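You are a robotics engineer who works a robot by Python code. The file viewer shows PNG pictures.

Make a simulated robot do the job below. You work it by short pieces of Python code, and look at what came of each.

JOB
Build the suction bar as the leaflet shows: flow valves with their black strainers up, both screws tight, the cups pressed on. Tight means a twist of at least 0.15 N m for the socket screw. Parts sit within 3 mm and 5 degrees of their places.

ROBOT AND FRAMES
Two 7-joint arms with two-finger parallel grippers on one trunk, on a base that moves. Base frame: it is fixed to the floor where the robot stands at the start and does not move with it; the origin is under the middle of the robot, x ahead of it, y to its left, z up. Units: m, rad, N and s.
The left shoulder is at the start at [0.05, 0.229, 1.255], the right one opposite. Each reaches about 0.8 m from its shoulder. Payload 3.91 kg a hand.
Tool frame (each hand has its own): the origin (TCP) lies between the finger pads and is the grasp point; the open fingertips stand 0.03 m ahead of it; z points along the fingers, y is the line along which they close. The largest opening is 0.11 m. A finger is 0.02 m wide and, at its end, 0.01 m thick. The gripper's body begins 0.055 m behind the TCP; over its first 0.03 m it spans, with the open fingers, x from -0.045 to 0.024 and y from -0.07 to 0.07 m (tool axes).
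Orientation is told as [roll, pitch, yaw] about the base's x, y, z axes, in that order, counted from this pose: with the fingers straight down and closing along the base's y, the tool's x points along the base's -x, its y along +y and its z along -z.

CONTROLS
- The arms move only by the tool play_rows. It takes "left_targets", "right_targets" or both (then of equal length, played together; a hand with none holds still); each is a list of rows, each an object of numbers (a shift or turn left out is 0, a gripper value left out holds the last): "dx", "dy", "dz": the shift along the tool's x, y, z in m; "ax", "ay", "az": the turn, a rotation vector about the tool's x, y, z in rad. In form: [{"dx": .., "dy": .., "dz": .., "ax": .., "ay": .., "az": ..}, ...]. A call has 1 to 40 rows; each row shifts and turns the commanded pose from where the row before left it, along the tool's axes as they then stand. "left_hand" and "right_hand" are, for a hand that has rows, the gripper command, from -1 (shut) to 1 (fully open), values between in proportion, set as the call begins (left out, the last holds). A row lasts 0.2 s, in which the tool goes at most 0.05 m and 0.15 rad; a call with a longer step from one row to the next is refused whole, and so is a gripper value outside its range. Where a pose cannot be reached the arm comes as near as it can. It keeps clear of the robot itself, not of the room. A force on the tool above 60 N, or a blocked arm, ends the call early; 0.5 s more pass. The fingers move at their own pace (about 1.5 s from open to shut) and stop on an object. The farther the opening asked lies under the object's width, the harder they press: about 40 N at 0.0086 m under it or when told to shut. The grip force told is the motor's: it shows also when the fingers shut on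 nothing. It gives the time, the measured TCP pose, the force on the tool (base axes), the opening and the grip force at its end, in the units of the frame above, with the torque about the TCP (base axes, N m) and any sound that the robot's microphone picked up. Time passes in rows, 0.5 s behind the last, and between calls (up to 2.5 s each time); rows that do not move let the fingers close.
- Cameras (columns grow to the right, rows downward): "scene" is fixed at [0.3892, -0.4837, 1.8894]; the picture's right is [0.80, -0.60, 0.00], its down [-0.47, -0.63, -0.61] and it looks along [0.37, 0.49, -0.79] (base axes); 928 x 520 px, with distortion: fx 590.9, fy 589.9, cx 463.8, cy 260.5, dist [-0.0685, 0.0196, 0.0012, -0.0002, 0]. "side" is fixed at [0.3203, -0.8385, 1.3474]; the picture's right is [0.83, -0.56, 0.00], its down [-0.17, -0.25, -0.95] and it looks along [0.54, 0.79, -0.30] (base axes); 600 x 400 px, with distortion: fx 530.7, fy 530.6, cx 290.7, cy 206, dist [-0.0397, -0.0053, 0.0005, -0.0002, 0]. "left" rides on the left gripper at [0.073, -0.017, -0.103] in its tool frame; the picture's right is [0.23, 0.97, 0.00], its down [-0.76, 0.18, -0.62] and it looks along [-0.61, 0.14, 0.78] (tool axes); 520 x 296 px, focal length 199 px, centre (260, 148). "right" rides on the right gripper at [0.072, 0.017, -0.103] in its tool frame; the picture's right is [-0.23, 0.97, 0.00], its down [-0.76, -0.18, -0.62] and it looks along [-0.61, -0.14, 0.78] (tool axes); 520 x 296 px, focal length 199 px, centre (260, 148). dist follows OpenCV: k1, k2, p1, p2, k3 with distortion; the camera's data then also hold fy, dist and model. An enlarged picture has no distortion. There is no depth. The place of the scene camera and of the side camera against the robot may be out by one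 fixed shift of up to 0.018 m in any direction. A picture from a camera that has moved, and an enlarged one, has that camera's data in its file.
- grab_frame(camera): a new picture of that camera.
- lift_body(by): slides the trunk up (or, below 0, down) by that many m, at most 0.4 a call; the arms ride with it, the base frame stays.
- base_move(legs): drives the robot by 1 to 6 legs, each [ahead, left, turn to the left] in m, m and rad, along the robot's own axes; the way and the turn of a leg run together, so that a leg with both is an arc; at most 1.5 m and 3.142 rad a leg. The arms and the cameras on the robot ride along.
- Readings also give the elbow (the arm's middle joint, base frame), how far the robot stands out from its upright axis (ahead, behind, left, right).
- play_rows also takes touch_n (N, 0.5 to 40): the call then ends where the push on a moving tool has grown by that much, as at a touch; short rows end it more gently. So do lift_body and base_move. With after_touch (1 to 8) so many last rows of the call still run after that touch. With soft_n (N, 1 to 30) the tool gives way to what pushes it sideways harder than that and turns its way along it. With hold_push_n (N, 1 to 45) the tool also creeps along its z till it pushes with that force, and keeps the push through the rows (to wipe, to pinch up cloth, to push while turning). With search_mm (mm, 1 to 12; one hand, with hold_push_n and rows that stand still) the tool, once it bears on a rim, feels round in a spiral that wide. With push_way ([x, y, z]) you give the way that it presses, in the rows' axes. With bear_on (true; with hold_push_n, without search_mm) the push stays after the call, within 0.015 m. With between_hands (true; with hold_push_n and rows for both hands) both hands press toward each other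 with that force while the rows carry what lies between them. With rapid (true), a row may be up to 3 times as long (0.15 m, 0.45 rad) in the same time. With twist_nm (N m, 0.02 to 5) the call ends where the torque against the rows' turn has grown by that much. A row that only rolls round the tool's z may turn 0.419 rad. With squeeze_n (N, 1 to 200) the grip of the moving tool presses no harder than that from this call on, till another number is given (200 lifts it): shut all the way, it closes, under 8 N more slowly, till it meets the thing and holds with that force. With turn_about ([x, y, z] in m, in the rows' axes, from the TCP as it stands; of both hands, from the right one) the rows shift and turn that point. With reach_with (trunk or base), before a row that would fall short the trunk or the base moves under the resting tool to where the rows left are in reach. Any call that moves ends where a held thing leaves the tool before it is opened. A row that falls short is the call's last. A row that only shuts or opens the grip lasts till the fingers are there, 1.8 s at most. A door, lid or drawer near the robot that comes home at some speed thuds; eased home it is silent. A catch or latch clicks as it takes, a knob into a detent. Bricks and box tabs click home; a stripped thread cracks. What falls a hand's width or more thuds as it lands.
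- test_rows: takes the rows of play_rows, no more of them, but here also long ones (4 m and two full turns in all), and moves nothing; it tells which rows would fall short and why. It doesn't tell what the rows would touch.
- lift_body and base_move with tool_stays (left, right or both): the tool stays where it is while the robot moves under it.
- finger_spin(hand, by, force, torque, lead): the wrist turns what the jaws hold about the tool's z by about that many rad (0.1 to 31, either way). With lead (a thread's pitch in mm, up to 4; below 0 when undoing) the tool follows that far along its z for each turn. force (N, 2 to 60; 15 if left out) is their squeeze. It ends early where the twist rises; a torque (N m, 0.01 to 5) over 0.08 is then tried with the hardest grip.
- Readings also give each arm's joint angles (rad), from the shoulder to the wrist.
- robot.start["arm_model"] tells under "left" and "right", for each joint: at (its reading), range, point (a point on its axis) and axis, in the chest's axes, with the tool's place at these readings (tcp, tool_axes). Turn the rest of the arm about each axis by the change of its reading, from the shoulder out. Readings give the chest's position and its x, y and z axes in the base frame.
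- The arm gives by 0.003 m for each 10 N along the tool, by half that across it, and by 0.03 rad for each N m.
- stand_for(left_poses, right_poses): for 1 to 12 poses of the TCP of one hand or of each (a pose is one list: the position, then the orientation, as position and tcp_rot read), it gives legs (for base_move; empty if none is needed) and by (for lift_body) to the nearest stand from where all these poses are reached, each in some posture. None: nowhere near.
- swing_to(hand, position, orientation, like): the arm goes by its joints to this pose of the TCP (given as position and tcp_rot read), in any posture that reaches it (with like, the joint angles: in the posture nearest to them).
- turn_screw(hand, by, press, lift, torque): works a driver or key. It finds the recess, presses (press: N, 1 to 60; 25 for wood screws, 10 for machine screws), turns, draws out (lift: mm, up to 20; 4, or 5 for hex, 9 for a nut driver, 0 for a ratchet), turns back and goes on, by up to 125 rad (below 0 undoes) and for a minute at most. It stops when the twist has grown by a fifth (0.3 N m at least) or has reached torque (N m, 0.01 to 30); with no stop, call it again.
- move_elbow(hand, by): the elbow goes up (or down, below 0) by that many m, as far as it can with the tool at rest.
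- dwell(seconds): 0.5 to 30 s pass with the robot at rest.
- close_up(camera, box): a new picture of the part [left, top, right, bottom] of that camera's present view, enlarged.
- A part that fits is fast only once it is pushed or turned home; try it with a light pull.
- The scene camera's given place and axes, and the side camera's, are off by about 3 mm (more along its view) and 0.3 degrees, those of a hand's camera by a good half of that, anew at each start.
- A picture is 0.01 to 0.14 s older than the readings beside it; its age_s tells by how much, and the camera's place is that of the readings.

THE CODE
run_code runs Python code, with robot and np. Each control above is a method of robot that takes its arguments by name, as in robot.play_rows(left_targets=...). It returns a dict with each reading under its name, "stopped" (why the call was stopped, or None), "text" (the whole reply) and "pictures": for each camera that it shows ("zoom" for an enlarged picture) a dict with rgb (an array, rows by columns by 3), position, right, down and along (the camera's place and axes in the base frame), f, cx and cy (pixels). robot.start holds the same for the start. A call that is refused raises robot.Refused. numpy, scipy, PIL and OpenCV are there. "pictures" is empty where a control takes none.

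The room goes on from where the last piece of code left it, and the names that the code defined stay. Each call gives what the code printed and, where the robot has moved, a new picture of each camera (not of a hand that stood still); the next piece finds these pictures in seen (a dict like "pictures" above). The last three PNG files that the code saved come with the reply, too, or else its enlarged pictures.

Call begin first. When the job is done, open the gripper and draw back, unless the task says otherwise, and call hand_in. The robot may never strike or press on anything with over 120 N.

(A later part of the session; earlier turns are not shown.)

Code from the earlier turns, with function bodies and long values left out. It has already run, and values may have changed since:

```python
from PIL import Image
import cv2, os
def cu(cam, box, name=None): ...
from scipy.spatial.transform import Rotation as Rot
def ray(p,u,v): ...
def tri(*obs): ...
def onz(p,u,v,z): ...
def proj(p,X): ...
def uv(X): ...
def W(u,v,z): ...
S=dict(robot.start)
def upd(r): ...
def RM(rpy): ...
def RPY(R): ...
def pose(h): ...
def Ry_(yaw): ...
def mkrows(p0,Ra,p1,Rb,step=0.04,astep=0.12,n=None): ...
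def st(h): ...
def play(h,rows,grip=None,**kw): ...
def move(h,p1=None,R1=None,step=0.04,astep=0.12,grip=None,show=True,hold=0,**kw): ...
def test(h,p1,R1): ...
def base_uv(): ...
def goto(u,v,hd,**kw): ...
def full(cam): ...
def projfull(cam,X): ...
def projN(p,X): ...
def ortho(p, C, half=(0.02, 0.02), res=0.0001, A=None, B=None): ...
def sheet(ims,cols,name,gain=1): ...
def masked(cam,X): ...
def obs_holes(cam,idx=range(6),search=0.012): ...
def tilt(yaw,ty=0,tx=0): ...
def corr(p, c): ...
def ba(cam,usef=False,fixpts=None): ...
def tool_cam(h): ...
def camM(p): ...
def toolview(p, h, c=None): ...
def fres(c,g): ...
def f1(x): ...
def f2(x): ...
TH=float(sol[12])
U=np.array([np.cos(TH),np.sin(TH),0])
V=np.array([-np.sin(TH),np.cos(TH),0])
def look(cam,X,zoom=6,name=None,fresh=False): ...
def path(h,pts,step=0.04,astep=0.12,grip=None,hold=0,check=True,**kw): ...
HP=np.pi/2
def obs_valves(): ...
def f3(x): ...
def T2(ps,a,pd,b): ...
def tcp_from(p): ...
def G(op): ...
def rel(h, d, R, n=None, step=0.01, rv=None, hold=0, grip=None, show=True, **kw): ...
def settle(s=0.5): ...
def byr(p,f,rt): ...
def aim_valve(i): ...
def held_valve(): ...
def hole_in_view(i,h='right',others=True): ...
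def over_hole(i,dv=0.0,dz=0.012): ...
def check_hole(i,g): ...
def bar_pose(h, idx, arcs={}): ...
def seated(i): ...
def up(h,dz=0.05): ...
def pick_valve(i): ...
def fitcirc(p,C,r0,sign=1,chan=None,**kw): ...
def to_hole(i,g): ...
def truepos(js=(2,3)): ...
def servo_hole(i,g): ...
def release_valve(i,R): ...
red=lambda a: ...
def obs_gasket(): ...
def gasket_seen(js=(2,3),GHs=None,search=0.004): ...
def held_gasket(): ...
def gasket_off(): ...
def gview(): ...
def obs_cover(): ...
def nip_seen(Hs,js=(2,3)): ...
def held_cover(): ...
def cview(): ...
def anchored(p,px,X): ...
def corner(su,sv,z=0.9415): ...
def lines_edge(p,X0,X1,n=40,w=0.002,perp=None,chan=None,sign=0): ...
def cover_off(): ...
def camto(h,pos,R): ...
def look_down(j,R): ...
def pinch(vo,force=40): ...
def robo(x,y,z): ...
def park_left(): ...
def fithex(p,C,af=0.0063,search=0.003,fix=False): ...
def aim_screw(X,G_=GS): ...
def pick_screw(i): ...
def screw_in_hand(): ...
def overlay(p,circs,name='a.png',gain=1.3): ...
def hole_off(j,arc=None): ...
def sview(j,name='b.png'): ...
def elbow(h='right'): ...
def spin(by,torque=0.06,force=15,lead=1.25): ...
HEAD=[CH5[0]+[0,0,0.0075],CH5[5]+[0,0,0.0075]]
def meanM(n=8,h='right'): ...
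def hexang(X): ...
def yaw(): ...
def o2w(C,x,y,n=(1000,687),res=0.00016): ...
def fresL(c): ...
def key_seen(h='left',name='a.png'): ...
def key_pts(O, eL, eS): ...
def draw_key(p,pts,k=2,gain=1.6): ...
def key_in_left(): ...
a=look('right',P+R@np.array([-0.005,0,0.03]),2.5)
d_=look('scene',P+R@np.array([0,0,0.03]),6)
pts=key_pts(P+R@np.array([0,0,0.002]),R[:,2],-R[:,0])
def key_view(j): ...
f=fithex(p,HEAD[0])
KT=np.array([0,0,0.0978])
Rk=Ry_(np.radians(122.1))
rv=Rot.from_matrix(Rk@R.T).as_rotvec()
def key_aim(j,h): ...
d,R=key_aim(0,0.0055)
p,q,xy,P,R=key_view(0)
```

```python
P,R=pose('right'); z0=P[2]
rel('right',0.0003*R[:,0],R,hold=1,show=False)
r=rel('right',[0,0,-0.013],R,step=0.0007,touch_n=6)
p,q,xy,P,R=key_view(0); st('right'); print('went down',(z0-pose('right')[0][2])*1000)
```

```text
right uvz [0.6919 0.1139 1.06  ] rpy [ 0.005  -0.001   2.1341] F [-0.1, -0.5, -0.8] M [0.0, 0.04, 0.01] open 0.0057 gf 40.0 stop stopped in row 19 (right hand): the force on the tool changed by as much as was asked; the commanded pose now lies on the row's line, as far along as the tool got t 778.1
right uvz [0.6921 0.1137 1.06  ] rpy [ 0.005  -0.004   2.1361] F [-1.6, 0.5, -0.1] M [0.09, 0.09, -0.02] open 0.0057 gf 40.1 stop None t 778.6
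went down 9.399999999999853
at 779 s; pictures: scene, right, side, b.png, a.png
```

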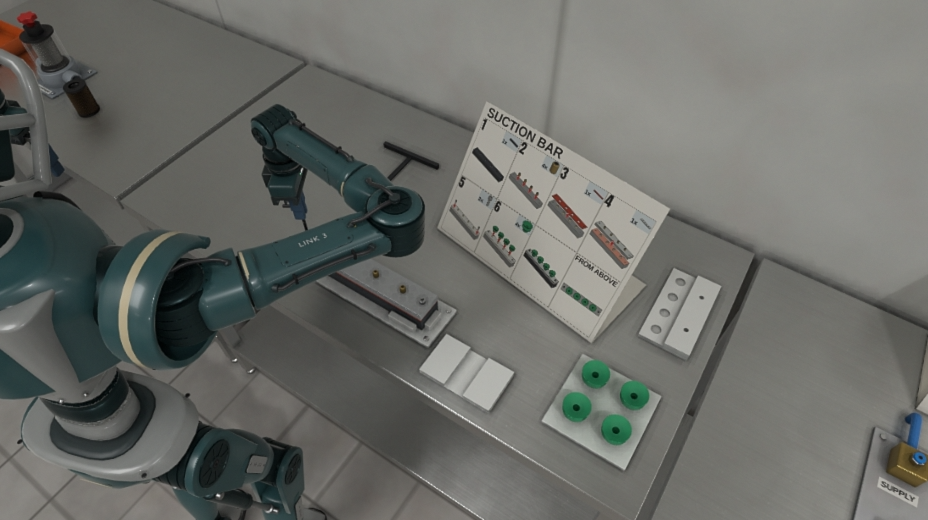

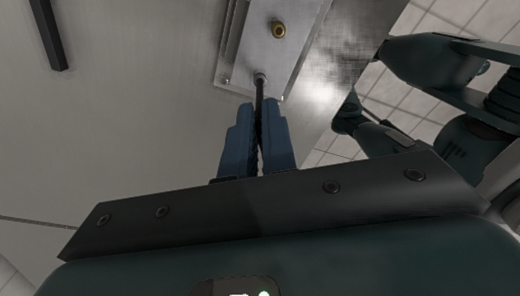

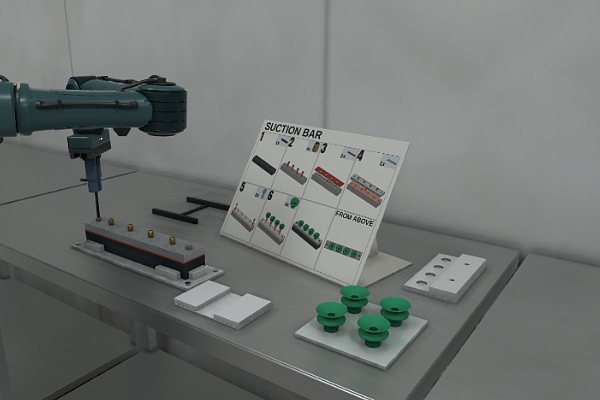

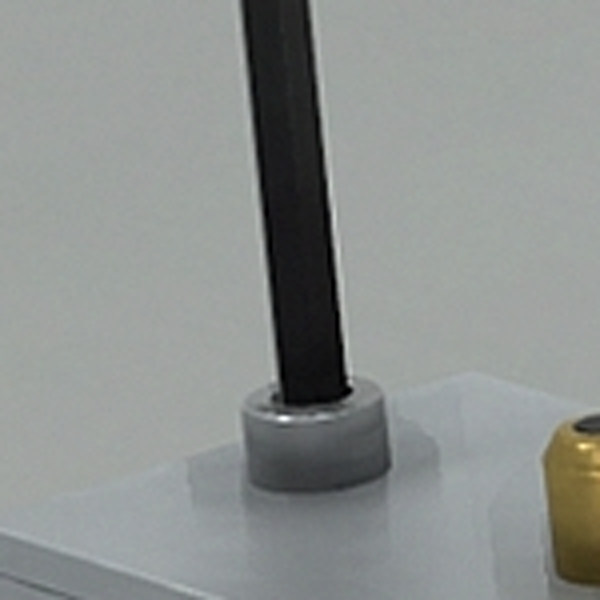

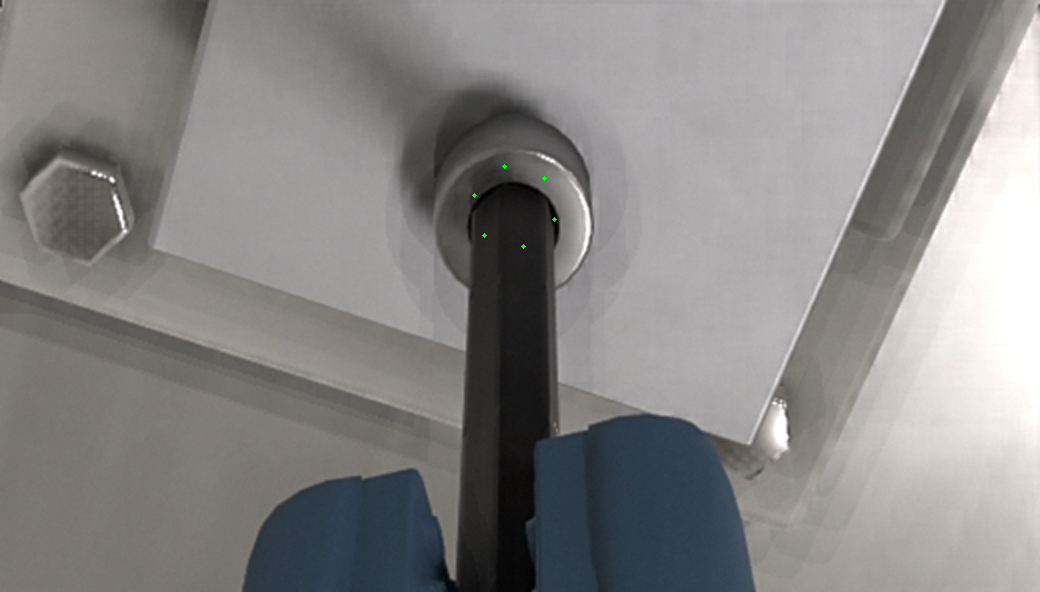

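```python
def tighten(j,goal=0.34,nmax=16):
    r=play('right',[dict(dz=0.001)]*3,touch_n=8)
    M,F=meanM(4); print('start',M,F,round(np.degrees(yaw()),1))
    for k in range(nmax):
        st_=0.02 if M[2]<0.2 else 0.01
        r=play('right',[dict(az=st_)]*2,twist_nm=0.3); M,F=meanM(4)
        print(k,M,F,'yaw',round(np.degrees(yaw()),1),'open',S['right_opening'],r['stopped'],[l for l in r['text'].split('\n') if 'sound' in l or 'heard' in l])
        if M[2]>goal or np.linalg.norm(F[:2])>10: break
    return M
M=tighten(0,nmax=8)
p,q,xy,P,R=key_view(0)
```

```text
start [-0.0375  0.045   0.    ] [-0.575 -0.3    6.5  ] 122.3
0 [-0.0575  0.0225  0.0125] [-0.575 -0.275  5.925] yaw 120.3 open 0.0057 None []
1 [0.0075 0.105  0.03  ] [-0.875  0.3    6.5  ] yaw 118.1 open 0.0057 None []
2 [-0.01   -0.0125  0.19  ] [-0.975 -0.6    6.25 ] yaw 115.6 open 0.0057 None []
3 [ 0.1125 -0.0625  0.2275] [-1.825 -0.15   6.5  ] yaw 113.7 open 0.0057 None []
4 [ 0.1425 -0.09    0.24  ] [-2.1    0.125  6.5  ] yaw 112.4 open 0.0057 None []
5 [ 0.155  -0.0875  0.245 ] [-1.55  0.65  4.05] yaw 111.7 open 0.0057 None []
6 [ 0.135  -0.1025  0.2875] [-2.     0.9    4.875] yaw 110.5 open 0.0057 None []
7 [ 0.095 -0.155  0.31 ] [-0.95  -0.9    6.425] yaw 109.3 open 0.0058 None []
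at 803 s; pictures: scene, right, side, b.png, a.png
```

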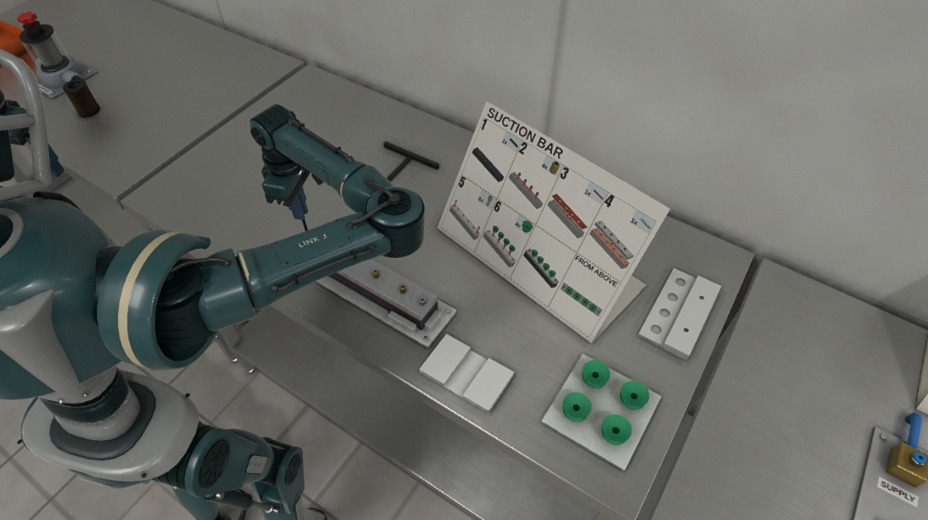

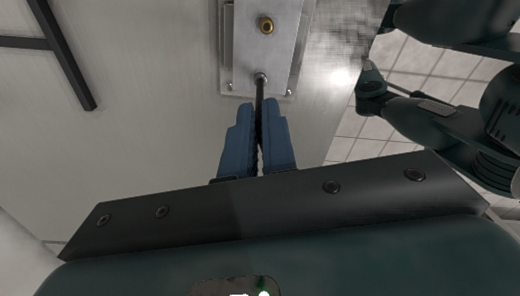

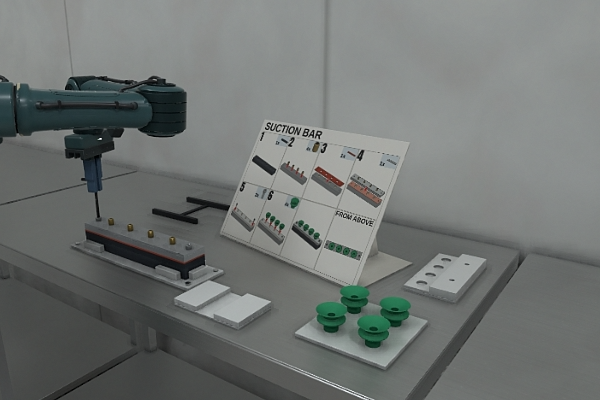

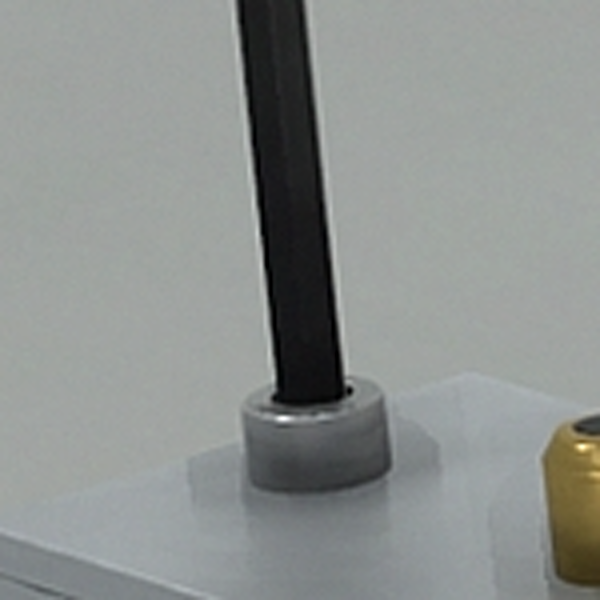

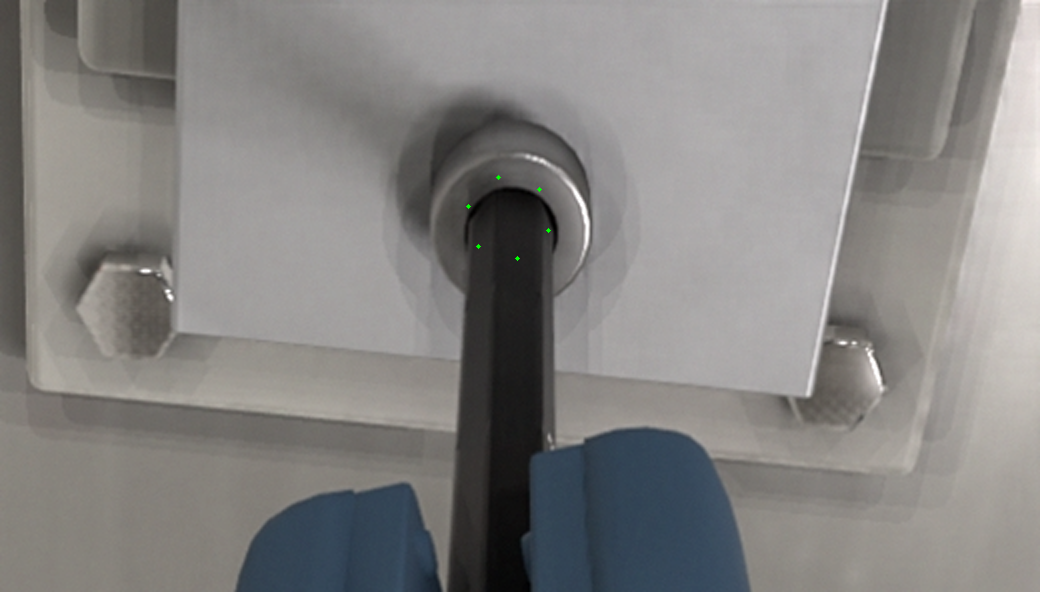

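```python
def turn_on(goal,nmax,st_=0.01):
    for k in range(nmax):
        r=play('right',[dict(az=st_)]*2,twist_nm=0.3); M,F=meanM(4)
        print(k,M,F,'yaw',round(np.degrees(yaw()),1),'open',S['right_opening'],r['stopped'],[l for l in r['text'].split('\n') if 'sound' in l or 'heard' in l])
        if M[2]>goal or np.linalg.norm(F[:2])>10: break
def ease_out():
    for k in range(8):
        play('right',[dict(az=-0.01)]*2); M,F=meanM(3); print(' back',M,F,round(np.degrees(yaw()),1))
        if M[2]<0.05: break
    r=play('right',[dict(dz=-0.002)]*6,touch_n=15); st('right')
    r=play('right',[dict(dz=-0.005)]*4+[{}]); st('right')
turn_on(0.37,6); ease_out()
P,R=pose('right'); rel('right',-0.006*R[:,0],R,hold=1)
d,R=key_aim(0,0.005)
```

```text
0 [ 0.215 -0.045  0.295] [-0.8   1.4   5.95] yaw 107.9 open 0.0058 None []
1 [ 0.1425 -0.0525  0.3   ] [-1.45   0.925  6.6  ] yaw 106.8 open 0.0058 None []
2 [ 0.1725 -0.115   0.2975] [-0.925  1.55   3.775] yaw 105.7 open 0.0058 None []
3 [ 0.1425 -0.0875  0.2825] [-2.05   0.575  4.325] yaw 104.9 open 0.0058 None []
4 [ 0.135  -0.0925  0.295 ] [-1.9    0.125  3.95 ] yaw 103.7 open 0.0058 None []
5 [ 0.1975 -0.1225  0.3   ] [-1.375  1.175  3.65 ] yaw 102.3 open 0.0058 None []
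 back [ 0.13   -0.0567  0.1567] [-0.9333  1.7667  3.2   ] 103.1
 back [ 0.0633 -0.08    0.0567] [0.5667 1.2    6.2   ] 104.2
 back [0.1533 0.01   0.05  ] [-0.6     1.7333  3.3667] 105.0
 back [ 0.05   -0.0067 -0.0133] [0.     0.1667 3.7333] 106.6
right uvz [0.6924 0.1157 1.071 ] rpy [ 0.005  -0.003   1.8571] F [-0.8, -0.5, -0.5] M [0.02, 0.0, -0.01] open 0.0057 gf 40.4 stop None t 829.2
right uvz [0.6921 0.1141 1.09  ] rpy [ 0.005  -0.003   1.8571] F [0.4, 0.0, -0.1] M [0.0, 0.01, -0.01] open 0.0057 gf 39.6 stop None t 830.4
right uvz [0.6911 0.1222 1.0904] rpy [ 0.005  -0.001   1.8571] F [0.8, -0.5, -0.6] M [0.02, 0.01, 0.04] open 0.0057 gf 40.0 stop None t 830.9
socket [ 1.47   -1.4362  0.    ] 21.8 2.2 tip to head [  1.2555  -5.701  -25.3536] yaw off 5.2 [0.006  0.0007]
at 831 s; pictures: scene, right, side, b.png, a.png
```

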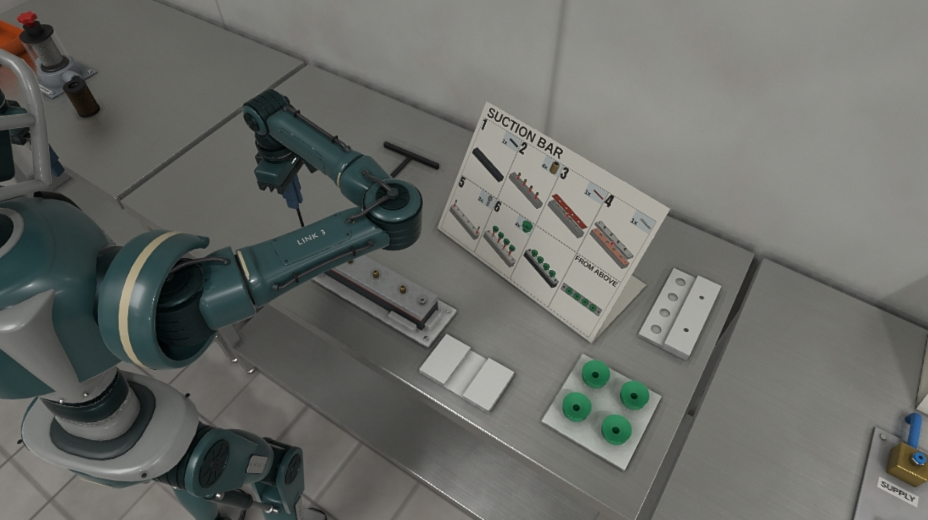

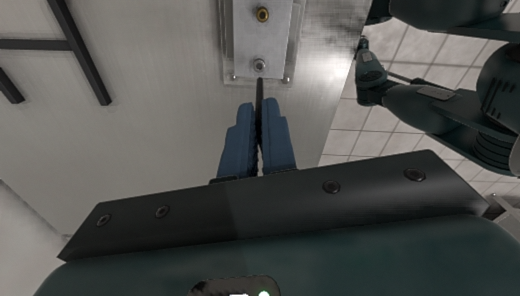

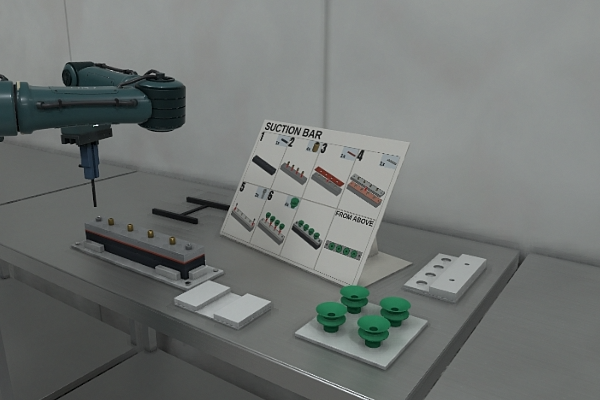

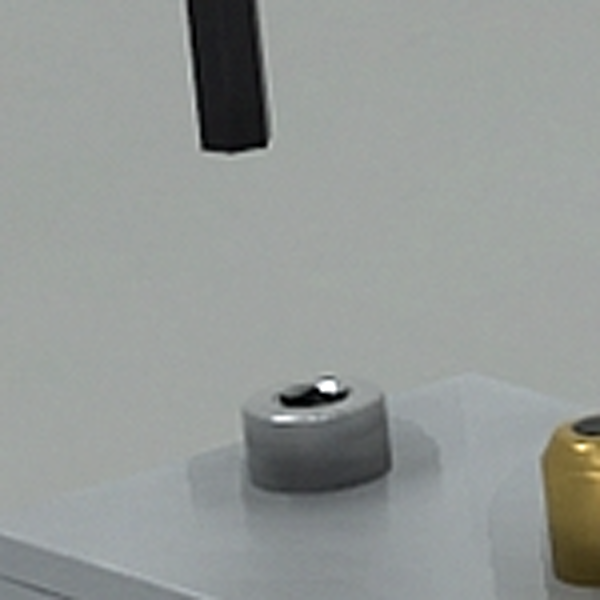

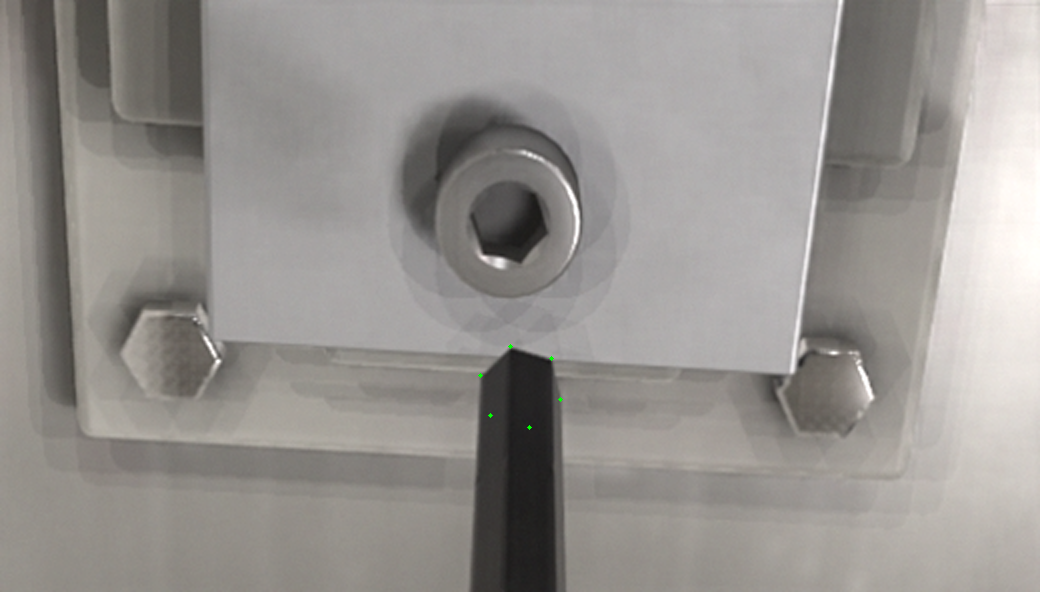

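```python
print({k:v for k,v in S.items() if k not in('arm_model',)})
r=robot.dwell(seconds=0.5); print(r['text'])
```

```text
260.5, 'fy': 589.9, 'dist': array([-0.0685,  0.0196,  0.0012, -0.0002,  0.    ]), 'model': 'radial', 'age_s': 0.042, 'rgb': array([[[112, 110, 103],
        [112, 110, 105],
        [111, 109, 105],
        ...,
        [138, 137, 132],
        [138, 137, 133],
        [136, 136, 132]],

       [[113, 111, 105],
        [112, 110, 105],
        [111, 110, 104],
        ...,
        [138, 138, 133],
        [137, 137, 133],
        [135, 136, 132]],

       [[113, 111, 105],
        [111, 109, 104],
        [110, 109, 103],
        ...,
        [137, 137, 132],
        [136, 136, 132],
        [136, 137, 133]],

       ...,

       [[ 27,  45,  47],
        [ 28,  46,  47],
        [ 25,  43,  44],
        ...,
        [140, 140, 137],
        [140, 139, 136],
        [141, 140, 138]],

       [[ 28,  47,  48],
        [ 28,  46,  47],
        [ 26,  43,  44],
        ...,
        [142, 141, 138],
        [140, 139, 136],
        [141, 141, 137]],

       [[ 28,  47,  49],
        [ 27,  45,  47],
        [ 27,  44,  46],
        ...,
        [143, 142, 139],
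        [140, 140, 137],
        [142, 142, 139]]], shape=(520, 928, 3), dtype=uint8)}, 'right': {'position': array([ 0.339 , -0.1513,  1.2388]), 'right': array([ 0.2264,  0.9741, -0.0004]), 'down': array([ 0.7615, -0.1768,  0.6235]), 'along': array([ 0.6072, -0.1414, -0.7818]), 'f': 198.7, 'cx': 260.0, 'cy': 148.0, 'age_s': 0.031, 'rgb': array([[[193, 182, 176],
        [192, 181, 175],
        [191, 182, 175],
        ...,
        [ 15,  14,  13],
        [  8,   7,   6],
        [  5,   3,   4]],

       [[194, 183, 177],
        [192, 182, 175],
        [192, 182, 175],
        ...,
        [ 18,  16,  14],
        [  8,   6,   5],
        [  6,   5,   4]],

       [[192, 182, 175],
        [192, 181, 175],
        [191, 180, 174],
        ...,
        [ 15,  13,  12],
        [  7,   5,   3],
        [  5,   4,   2]],

       ...,

       [[ 76,  60,  37],
        [111,  95,  74],
        [134, 118,  99],
        ...,
        [ 32,  47,  48],
        [ 33,  47,  49],
        [ 34,  48,  50]],

       [[ 95,  84,  73],
        [102,  91,  78],
        [110,  98,  83],
        ...,
        [ 34,  49,  49],
        [ 34,  48,  49],
        [ 34,  48,  50]],

       [[101,  95,  88],
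        [ 99,  93,  84],
        [102,  93,  80],
        ...,
        [ 33,  49,  50],
        [ 33,  48,  50],
        [ 34,  48,  51]]], shape=(296, 520, 3), dtype=uint8)}, 'left': {'position': array([0.2413, 0.1458, 1.3464]), 'right': array([-0.229 ,  0.9735,  0.0011]), 'down': array([0.7606, 0.1782, 0.6243]), 'along': array([ 0.6075,  0.1438, -0.7812]), 'f': 198.7, 'cx': 260.0, 'cy': 148.0, 'age_s': 0.026, 'rgb': array([[[186, 179, 172],
        [182, 176, 168],
        [177, 172, 163],
        ...,
        [139, 135, 130],
        [139, 134, 129],
        [141, 135, 130]],

       [[163, 157, 150],
        [161, 156, 148],
        [158, 153, 145],
        ...,
        [139, 135, 130],
        [140, 136, 130],
        [140, 136, 129]],

       [[167, 162, 154],
        [170, 165, 156],
        [172, 166, 158],
        ...,
        [140, 137, 132],
        [139, 136, 129],
        [141, 137, 130]],

       ...,

       [[ 35,  58,  59],
        [ 34,  57,  58],
        [ 35,  58,  59],
        ...,
        [181, 180, 175],
        [182, 181, 175],
        [181, 179, 174]],

       [[ 35,  58,  58],
        [ 33,  57,  58],
        [ 34,  57,  58],
        ...,
        [182, 182, 176],
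        [181, 181, 175],
        [184, 183, 177]],

       [[ 35,  57,  58],
        [ 34,  57,  58],
        [ 34,  56,  58],
        ...,
        [182, 182, 176],
        [181, 181, 175],
        [182, 182, 177]]], shape=(296, 520, 3), dtype=uint8)}, 'side': {'position': array([ 0.3203, -0.8385,  1.3474]), 'right': array([ 0.8255, -0.5643,  0.    ]), 'down': array([-0.1703, -0.2491, -0.9534]), 'along': array([ 0.538 ,  0.7871, -0.3018]), 'f': 530.7, 'cx': 290.7, 'cy': 206.0, 'fy': 530.6, 'dist': array([-0.0397, -0.0053,  0.0005, -0.0002,  0.    ]), 'model': 'radial', 'age_s': 0.042, 'rgb': array([[[142, 145, 144],
        [144, 148, 146],
        [143, 147, 144],
        ...,
        [141, 145, 144],
        [141, 145, 145],
        [142, 147, 146]],

       [[144, 148, 146],
        [143, 147, 144],
        [143, 147, 144],
        ...,
        [141, 144, 144],
        [142, 145, 144],
        [143, 147, 146]],

       [[145, 149, 146],
        [144, 148, 145],
        [144, 148, 145],
        ...,
        [141, 145, 143],
        [143, 147, 146],
        [142, 146, 144]],

       ...,

       [[ 77,  78,  75],
        [ 75,  77,  75],
        [ 73,  76,  74],
        ...,
        [106, 110, 108],
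        [106, 109, 107],
        [107, 110, 108]],

       [[ 78,  79,  76],
        [ 76,  78,  75],
        [ 74,  76,  74],
        ...,
        [108, 111, 109],
        [108, 112, 109],
        [108, 112, 109]],

       [[ 77,  77,  75],
        [ 79,  80,  77],
        [ 74,  76,  74],
        ...,
        [106, 110, 107],
        [107, 111, 108],
        [108, 111, 108]]], shape=(400, 600, 3), dtype=uint8)}}, "right joints allow a turn about the tool's z of": [3.316, -2.618], 'left_mean force': [0.15, -0.34, 0.34], 'right_mean force': [-0.11, -0.25, -0.47], 'stops so far': 1, 'stopped in leg 1': "the robot was blocked (the scanner: something stands in the base's way); the commanded pose is now the measured one", 'stopped in row 7 (right hand)': "the force on the tool changed by as much as was asked; the commanded pose now lies on the row's line, as far along as the tool got", 'stopped in row 12 (right hand)': "the force on the tool changed by as much as was asked; the commanded pose now lies on the row's line, as far along as the tool got", 'stopped in row 4 (right hand)': "the force on the tool changed by as much as was asked; the commanded pose now lies on the row's line, as far along as the tool got", 'stopped in row 13 (right hand)': "the force on the tool changed by as much as was asked; the commanded pose now lies on the row's line, as far along as the tool got", 'stopped in row 14 (right hand)': "the force on the tool changed by as much as was asked; the commanded pose now lies on the row's line, as far along as the tool got", "left joints allow a turn about the tool's z of": [0.873, -5.061], 'stopped in row 17 (right hand)': "the force on the tool changed by as much as was asked; the commanded pose now lies on the row's line, as far along as the tool got",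 'stopped in row 26 (right hand)': "the force on the tool changed by as much as was asked; the commanded pose now lies on the row's line, as far along as the tool got", 'fingers rolled': 1.501, 'strokes': 2, 'stopped in row 25 (right hand)': "the force on the tool changed by as much as was asked; the commanded pose now lies on the row's line, as far along as the tool got", 'stopped in row 19 (right hand)': "the force on the tool changed by as much as was asked; the commanded pose now lies on the row's line, as far along as the tool got"}
clock: 831.9
left_position: [0.2229, 0.6379, 1.1884]
left_tcp_rot: [0.001, 0.005, 0.726]
left_ft_force: [0.2, -0.3, 0.1]
left_mean force: [-0.14, 0.04, 0.31]
left_moment: [-0.01, 0.03, 0.0]
left_opening: 0.1098
left_gripper_force: 0.1
left_joint angles: [1.55, 1.222, -1.068, 2.276, -1.244, 1.937, -2.018]
left_elbow: [-0.0424, 0.726, 1.2638]
right_position: [0.6054, 0.3551, 1.0904]
right_tcp_rot: [0.005, -0.003, 2.213]
right_ft_force: [0.2, -0.9, 0.5]
right_mean force: [0.02, -0.13, -0.1]
right_moment: [0.01, 0.01, 0.0]
right_opening: 0.0057
right_gripper_force: 39.8
right_joint angles: [1.503, 0.862, -1.417, 1.984, 1.576, -1.682, -0.379]
right_elbow: [0.6648, 0.0626, 1.2444]
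trunk travel left (down, up): [-0.478, 0.025]
robot x, y, heading: [0.1659, 0.227, 0.716]
stands out: [0.472, 0.295, 0.581, 0.515]
chest position: [0.1668, 0.2253, 1.2579]
chest axes: [[0.7534, 0.6575, 0.0], [-0.6575, 0.7534, 0.0], [0.0, 0.0, 1.0]]
stops so far: 1
at 832 s; pictures: scene, side
```

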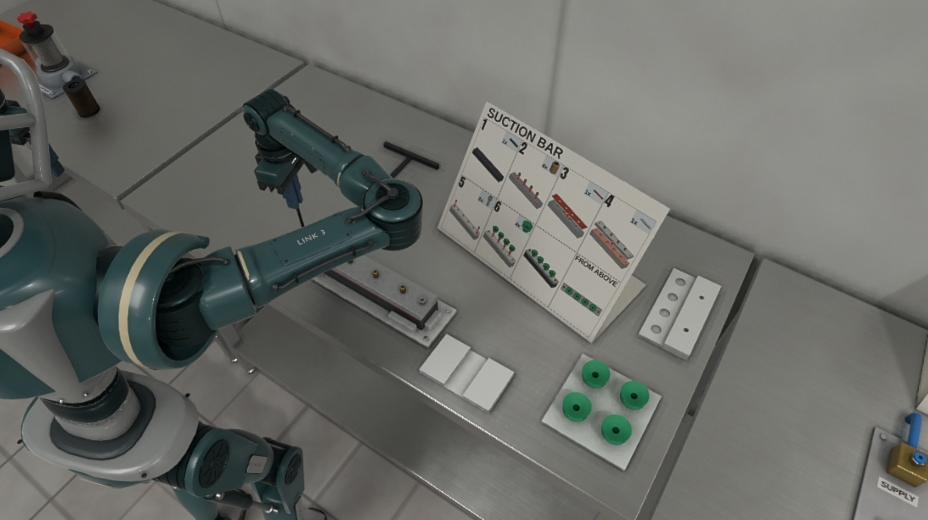

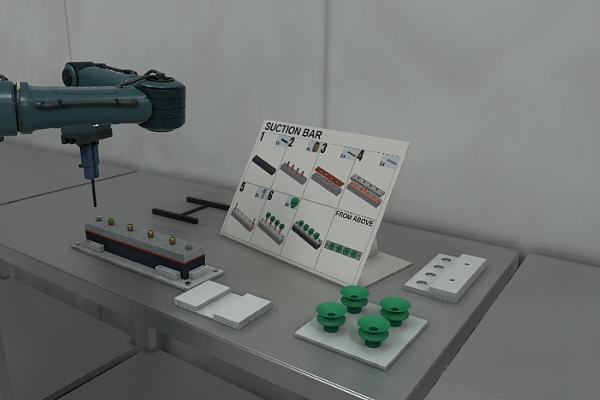

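```python
print([k for k in S if not k.startswith(('left_','right_','stopped'))])
HEAD=[HEAD[0],HEAD[1]]
path('right',[up('right',0.02),(HEAD[1]+[0,0,0.0978+0.045],Ry_(HP))],step=0.03)
path('right',[(HEAD[1]+0.004*V+[0,0,0.0978+0.025],Ry_(HP))],step=0.008,hold=1)
d,R=key_aim(1,0.018)
P,R=pose('right'); p=look('right',HEAD[1],6); f=fithex(p,HEAD[1],search=0.004); A1=np.degrees(f['ang']); yk=(A1+30-100)%60+100; print('socket',A1,'yaw',yk)
Rk=Ry_(np.radians(yk)); P,R=tcp_from(p); rv=Rot.from_matrix(Rk@R.T).as_rotvec()
rel('right',(f['C']+[0,0,0.02]-Rk@KT)-P,R,rv=rv,hold=1)
d,R=key_aim(1,0.0055)
rel('right',d,R,step=0.003,hold=1,touch_n=3)
p,q,xy,P,R=key_view(1); st('right')
```

```text
['text', 'clock', 'trunk travel left (down, up)', 'robot x, y, heading', 'stands out', 'chest position', 'chest axes', 'pictures', 'arm_model', "right joints allow a turn about the tool's z of", 'stops so far', "left joints allow a turn about the tool's z of", 'fingers rolled', 'strokes']
right uvz [ 0.6878 -0.1791  1.1105] rpy [0.     0.007  1.5721] F [-0.2, -0.1, -0.4] M [-0.01, -0.02, 0.01] open 0.0057 gf 39.9 stop None t 834.6
   elbow [ 0.4364 -0.344   1.2628] q [1.457, 1.749, -1.319, 2.042, 1.648, -1.688, -0.909]
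right uvz [ 0.69   -0.1706  1.091 ] rpy [-0.003  -0.006   1.5701] F [0.4, 0.0, 0.1] M [-0.01, 0.01, -0.01] open 0.0057 gf 39.9 stop None t 835.6
   elbow [ 0.444  -0.3407  1.2668] q [1.424, 1.74, -1.354, 2.047, 1.627, -1.618, -0.897]
socket [1.3942 1.2012 0.    ] 37.2 2.32 tip to head [ -0.1667  -3.9748 -27.833 ] yaw off -22.7 [-0.0035 -0.0037]
socket 37.146688922751686 yaw 127.14668892275168
right uvz [ 0.6915 -0.1749  1.0824] rpy [-0.002   0.001   2.2201] F [-0.1, 1.0, -0.3] M [-0.01, -0.02, -0.01] open 0.0057 gf 40.2 stop None t 838.4
socket [0.0009 2.276  0.    ] 31.2 2.15 tip to head [ -1.0254  -0.4272 -16.4973] yaw off -6.0 [-0.0012  0.0017]
right uvz [ 0.6897 -0.1751  1.0707] rpy [0.     0.001  2.2201] F [-0.6, -0.5, -0.8] M [0.03, 0.0, -0.01] open 0.0057 gf 40.2 stop None t 840.2
right uvz [ 0.6898 -0.1752  1.0707] rpy [-0.002   0.001   2.2201] F [-0.5, -0.4, -0.3] M [-0.02, 0.02, 0.03] open 0.0057 gf 39.7 stop None t 840.7
at 841 s; pictures: scene, right, side, b.png, a.png
```

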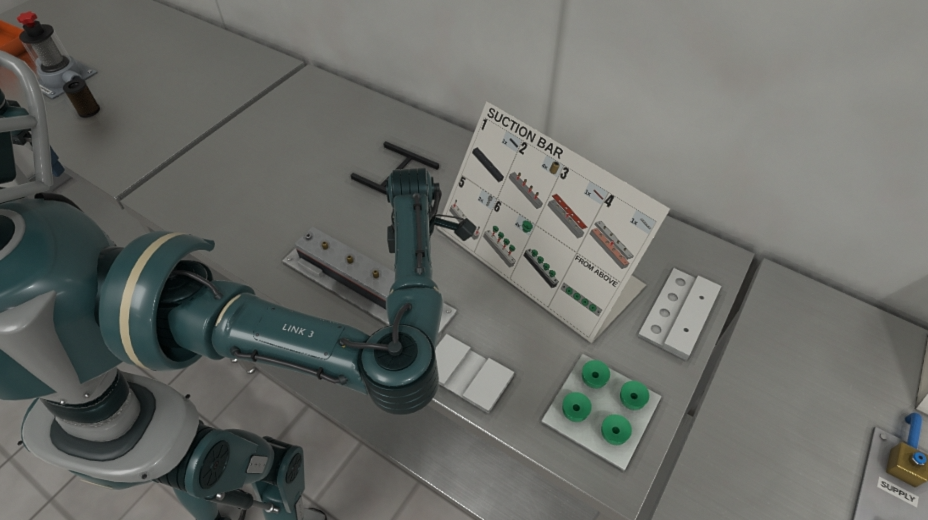

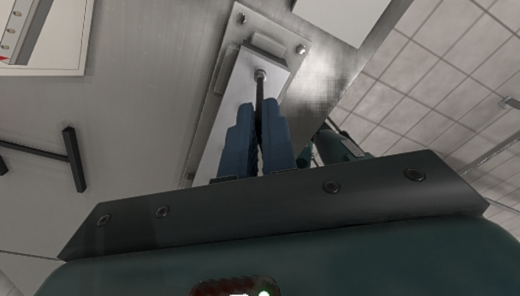

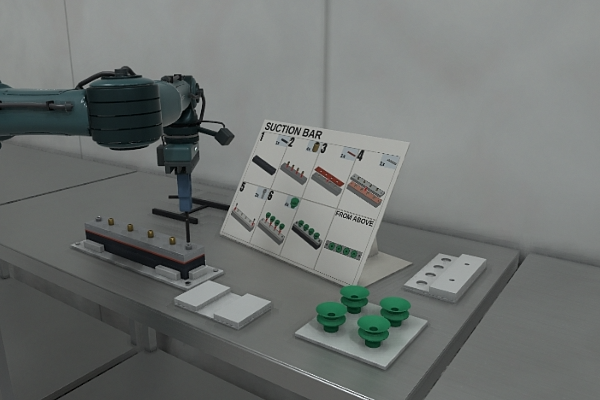

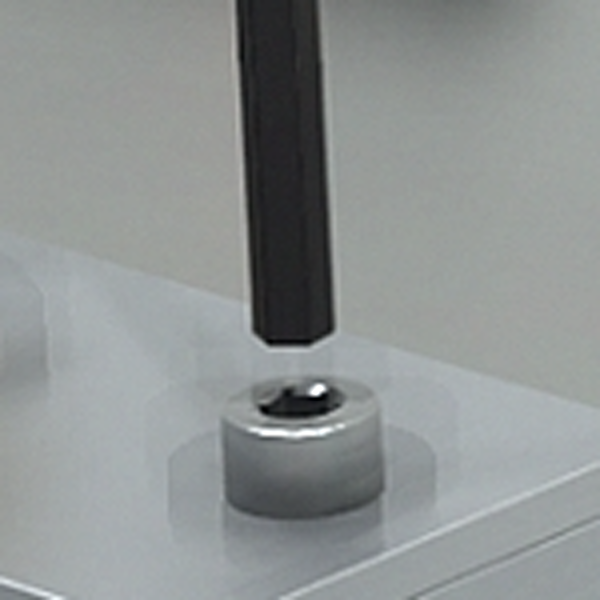

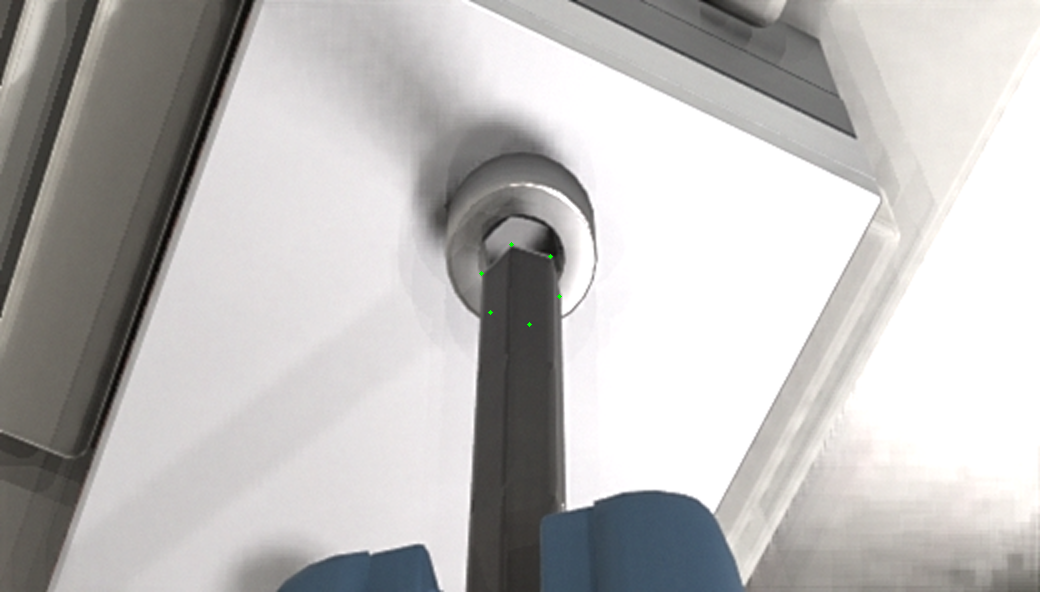

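```python
_upd=upd
KNOWN=set(S.keys())
def upd(r):
    for k in r:
        if k not in KNOWN and not k.startswith('stopped'): print('   NEW READING:',k,'=',r[k])
    return _upd(r)
P,R=pose('right'); z0=P[2]
rel('right',0.0004*R[:,0],R,hold=1,show=False)
r=rel('right',[0,0,-0.0145],R,step=0.0007,touch_n=6); settle(); dn=(z0-pose('right')[0][2])*1000; print('went down',dn)
if dn>8.5:
    M=tighten(1,goal=0.24,nmax=14)
p,q,xy,P,R=key_view(1)
```

```text
right uvz [ 0.6911 -0.1759  1.0655] rpy [ 0.     -0.001   2.2201] F [-0.7, -0.2, 0.6] M [-0.02, 0.03, -0.01] open 0.0057 gf 40.1 stop stopped in row 15 (right hand): the force on the tool changed by as much as was asked; the commanded pose now lies on the row's line, as far along as the tool got t 844.6
went down 5.200000000000093
at 846 s; pictures: scene, right, side, b.png, a.png
```

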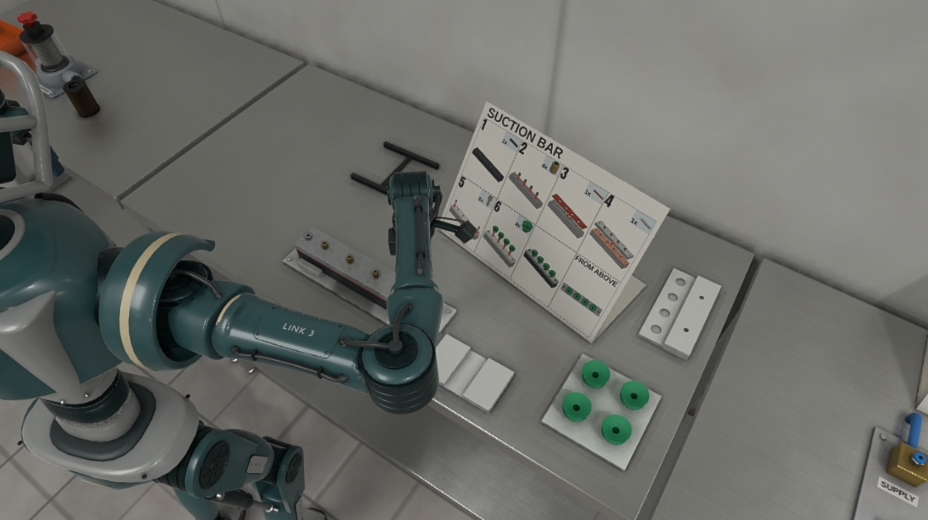

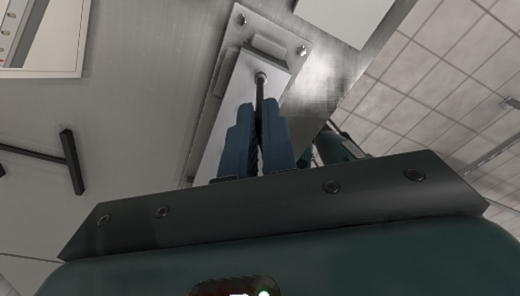

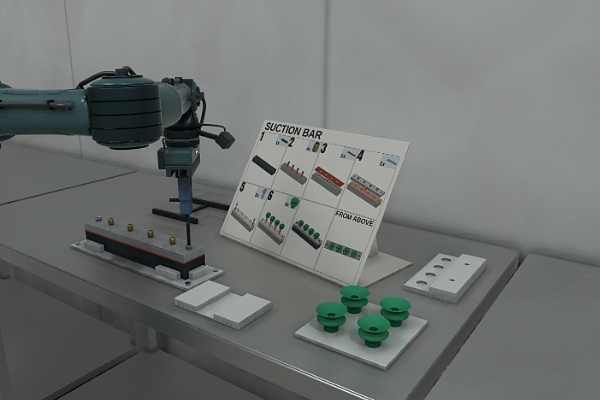

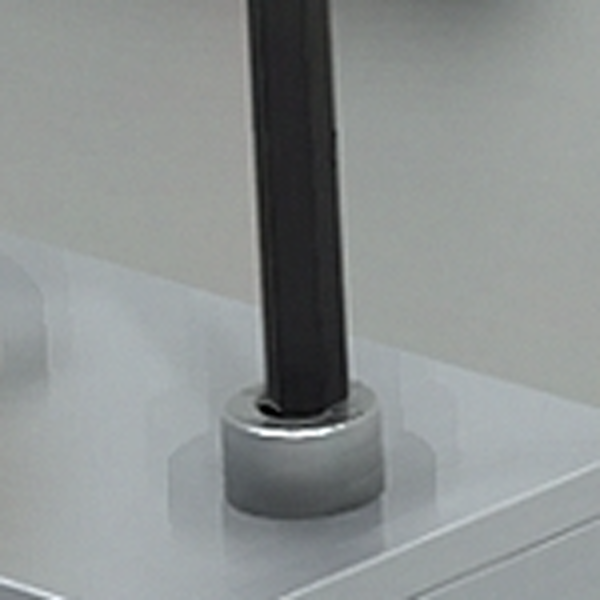

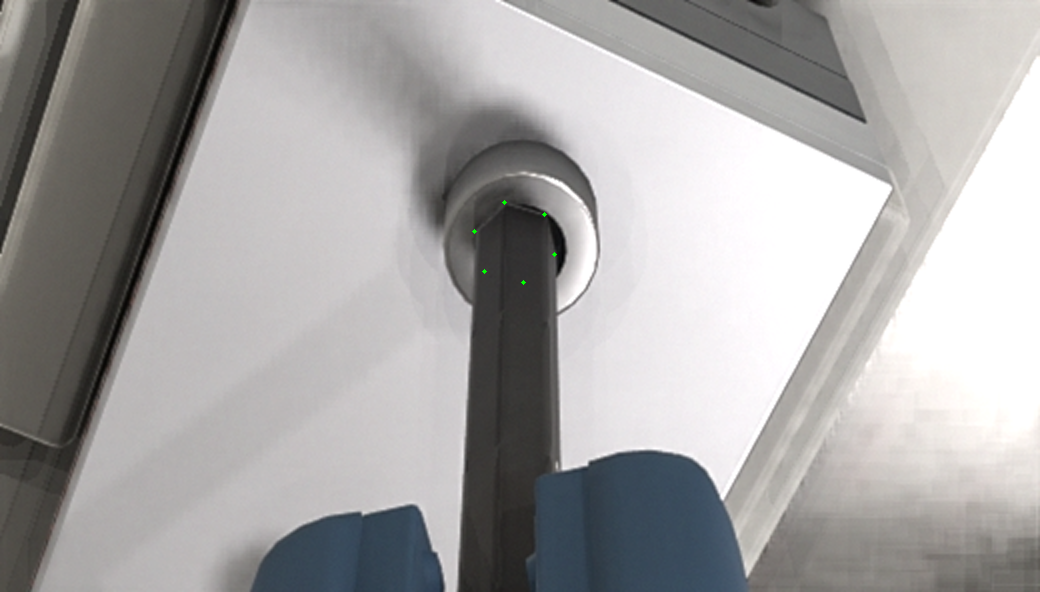

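```python
play('right',[dict(dx=-0.0005,dy=0.0006),{}])
r=play('right',[dict(dz=0.0007)]*13,touch_n=6); settle(); dn=(z0-pose('right')[0][2])*1000; print('went down',dn); st('right')
if dn>8.5:
    M=tighten(1,goal=0.24,nmax=14)
p,q,xy,P,R=key_view(1)
```

```text
went down 11.099999999999888
right uvz [ 0.689  -0.1756  1.0596] rpy [-0.004   0.      2.2201] F [1.1, 2.4, -0.2] M [0.19, -0.05, 0.02] open 0.0057 gf 40.3 stop None t 850.0
start [-0.0075 -0.01   -0.0025] [-0.35   0.325  6.95 ] 127.2
0 [-0.05   -0.065   0.0025] [ 0.425 -0.225  6.95 ] yaw 124.9 open 0.0057 None []
1 [-0.0225 -0.03    0.0225] [-0.075 -0.125  6.775] yaw 122.7 open 0.0057 None []
2 [ 0.085  -0.135   0.0175] [1.475 0.825 6.475] yaw 120.0 open 0.0057 None []
3 [-0.0475 -0.0975  0.02  ] [1.025 0.175 6.675] yaw 117.9 open 0.0057 None []
4 [-0.025  -0.015   0.0325] [-0.425 -0.025  6.625] yaw 115.8 open 0.0057 None []
5 [-0.045  -0.0075  0.025 ] [-0.275 -0.575  9.425] yaw 113.4 open 0.0057 None []
6 [-0.005  0.08   0.03 ] [-1.1    0.725  9.125] yaw 111.3 open 0.0057 None []
7 [ 0.0975 -0.015   0.04  ] [0.075 1.5   8.95 ] yaw 108.9 open 0.0057 None []
8 [ 0.0275 -0.1125  0.055 ] [1.225 0.6   8.775] yaw 106.4 open 0.0057 None []
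9 [-0.01  -0.11   0.045] [0.525 0.3   8.95 ] yaw 104.4 open 0.0057 None []
10 [-0.04  -0.015  0.065] [-0.075 -0.325  9.   ] yaw 102.2 open 0.0057 None []
11 [ 0.0025 -0.0775  0.0675] [1.275 0.475 8.7  ] yaw 99.7 open 0.0057 None []
12 [ 0.05   -0.1325  0.07  ] [1.725 1.3   6.325] yaw 97.5 open 0.0057 None []
13 [-0.0475 -0.07    0.08  ] [0.65  0.425 8.425] yaw 95.1 open 0.0057 None []
at 892 s; pictures: scene, right, side, b.png, a.png
```

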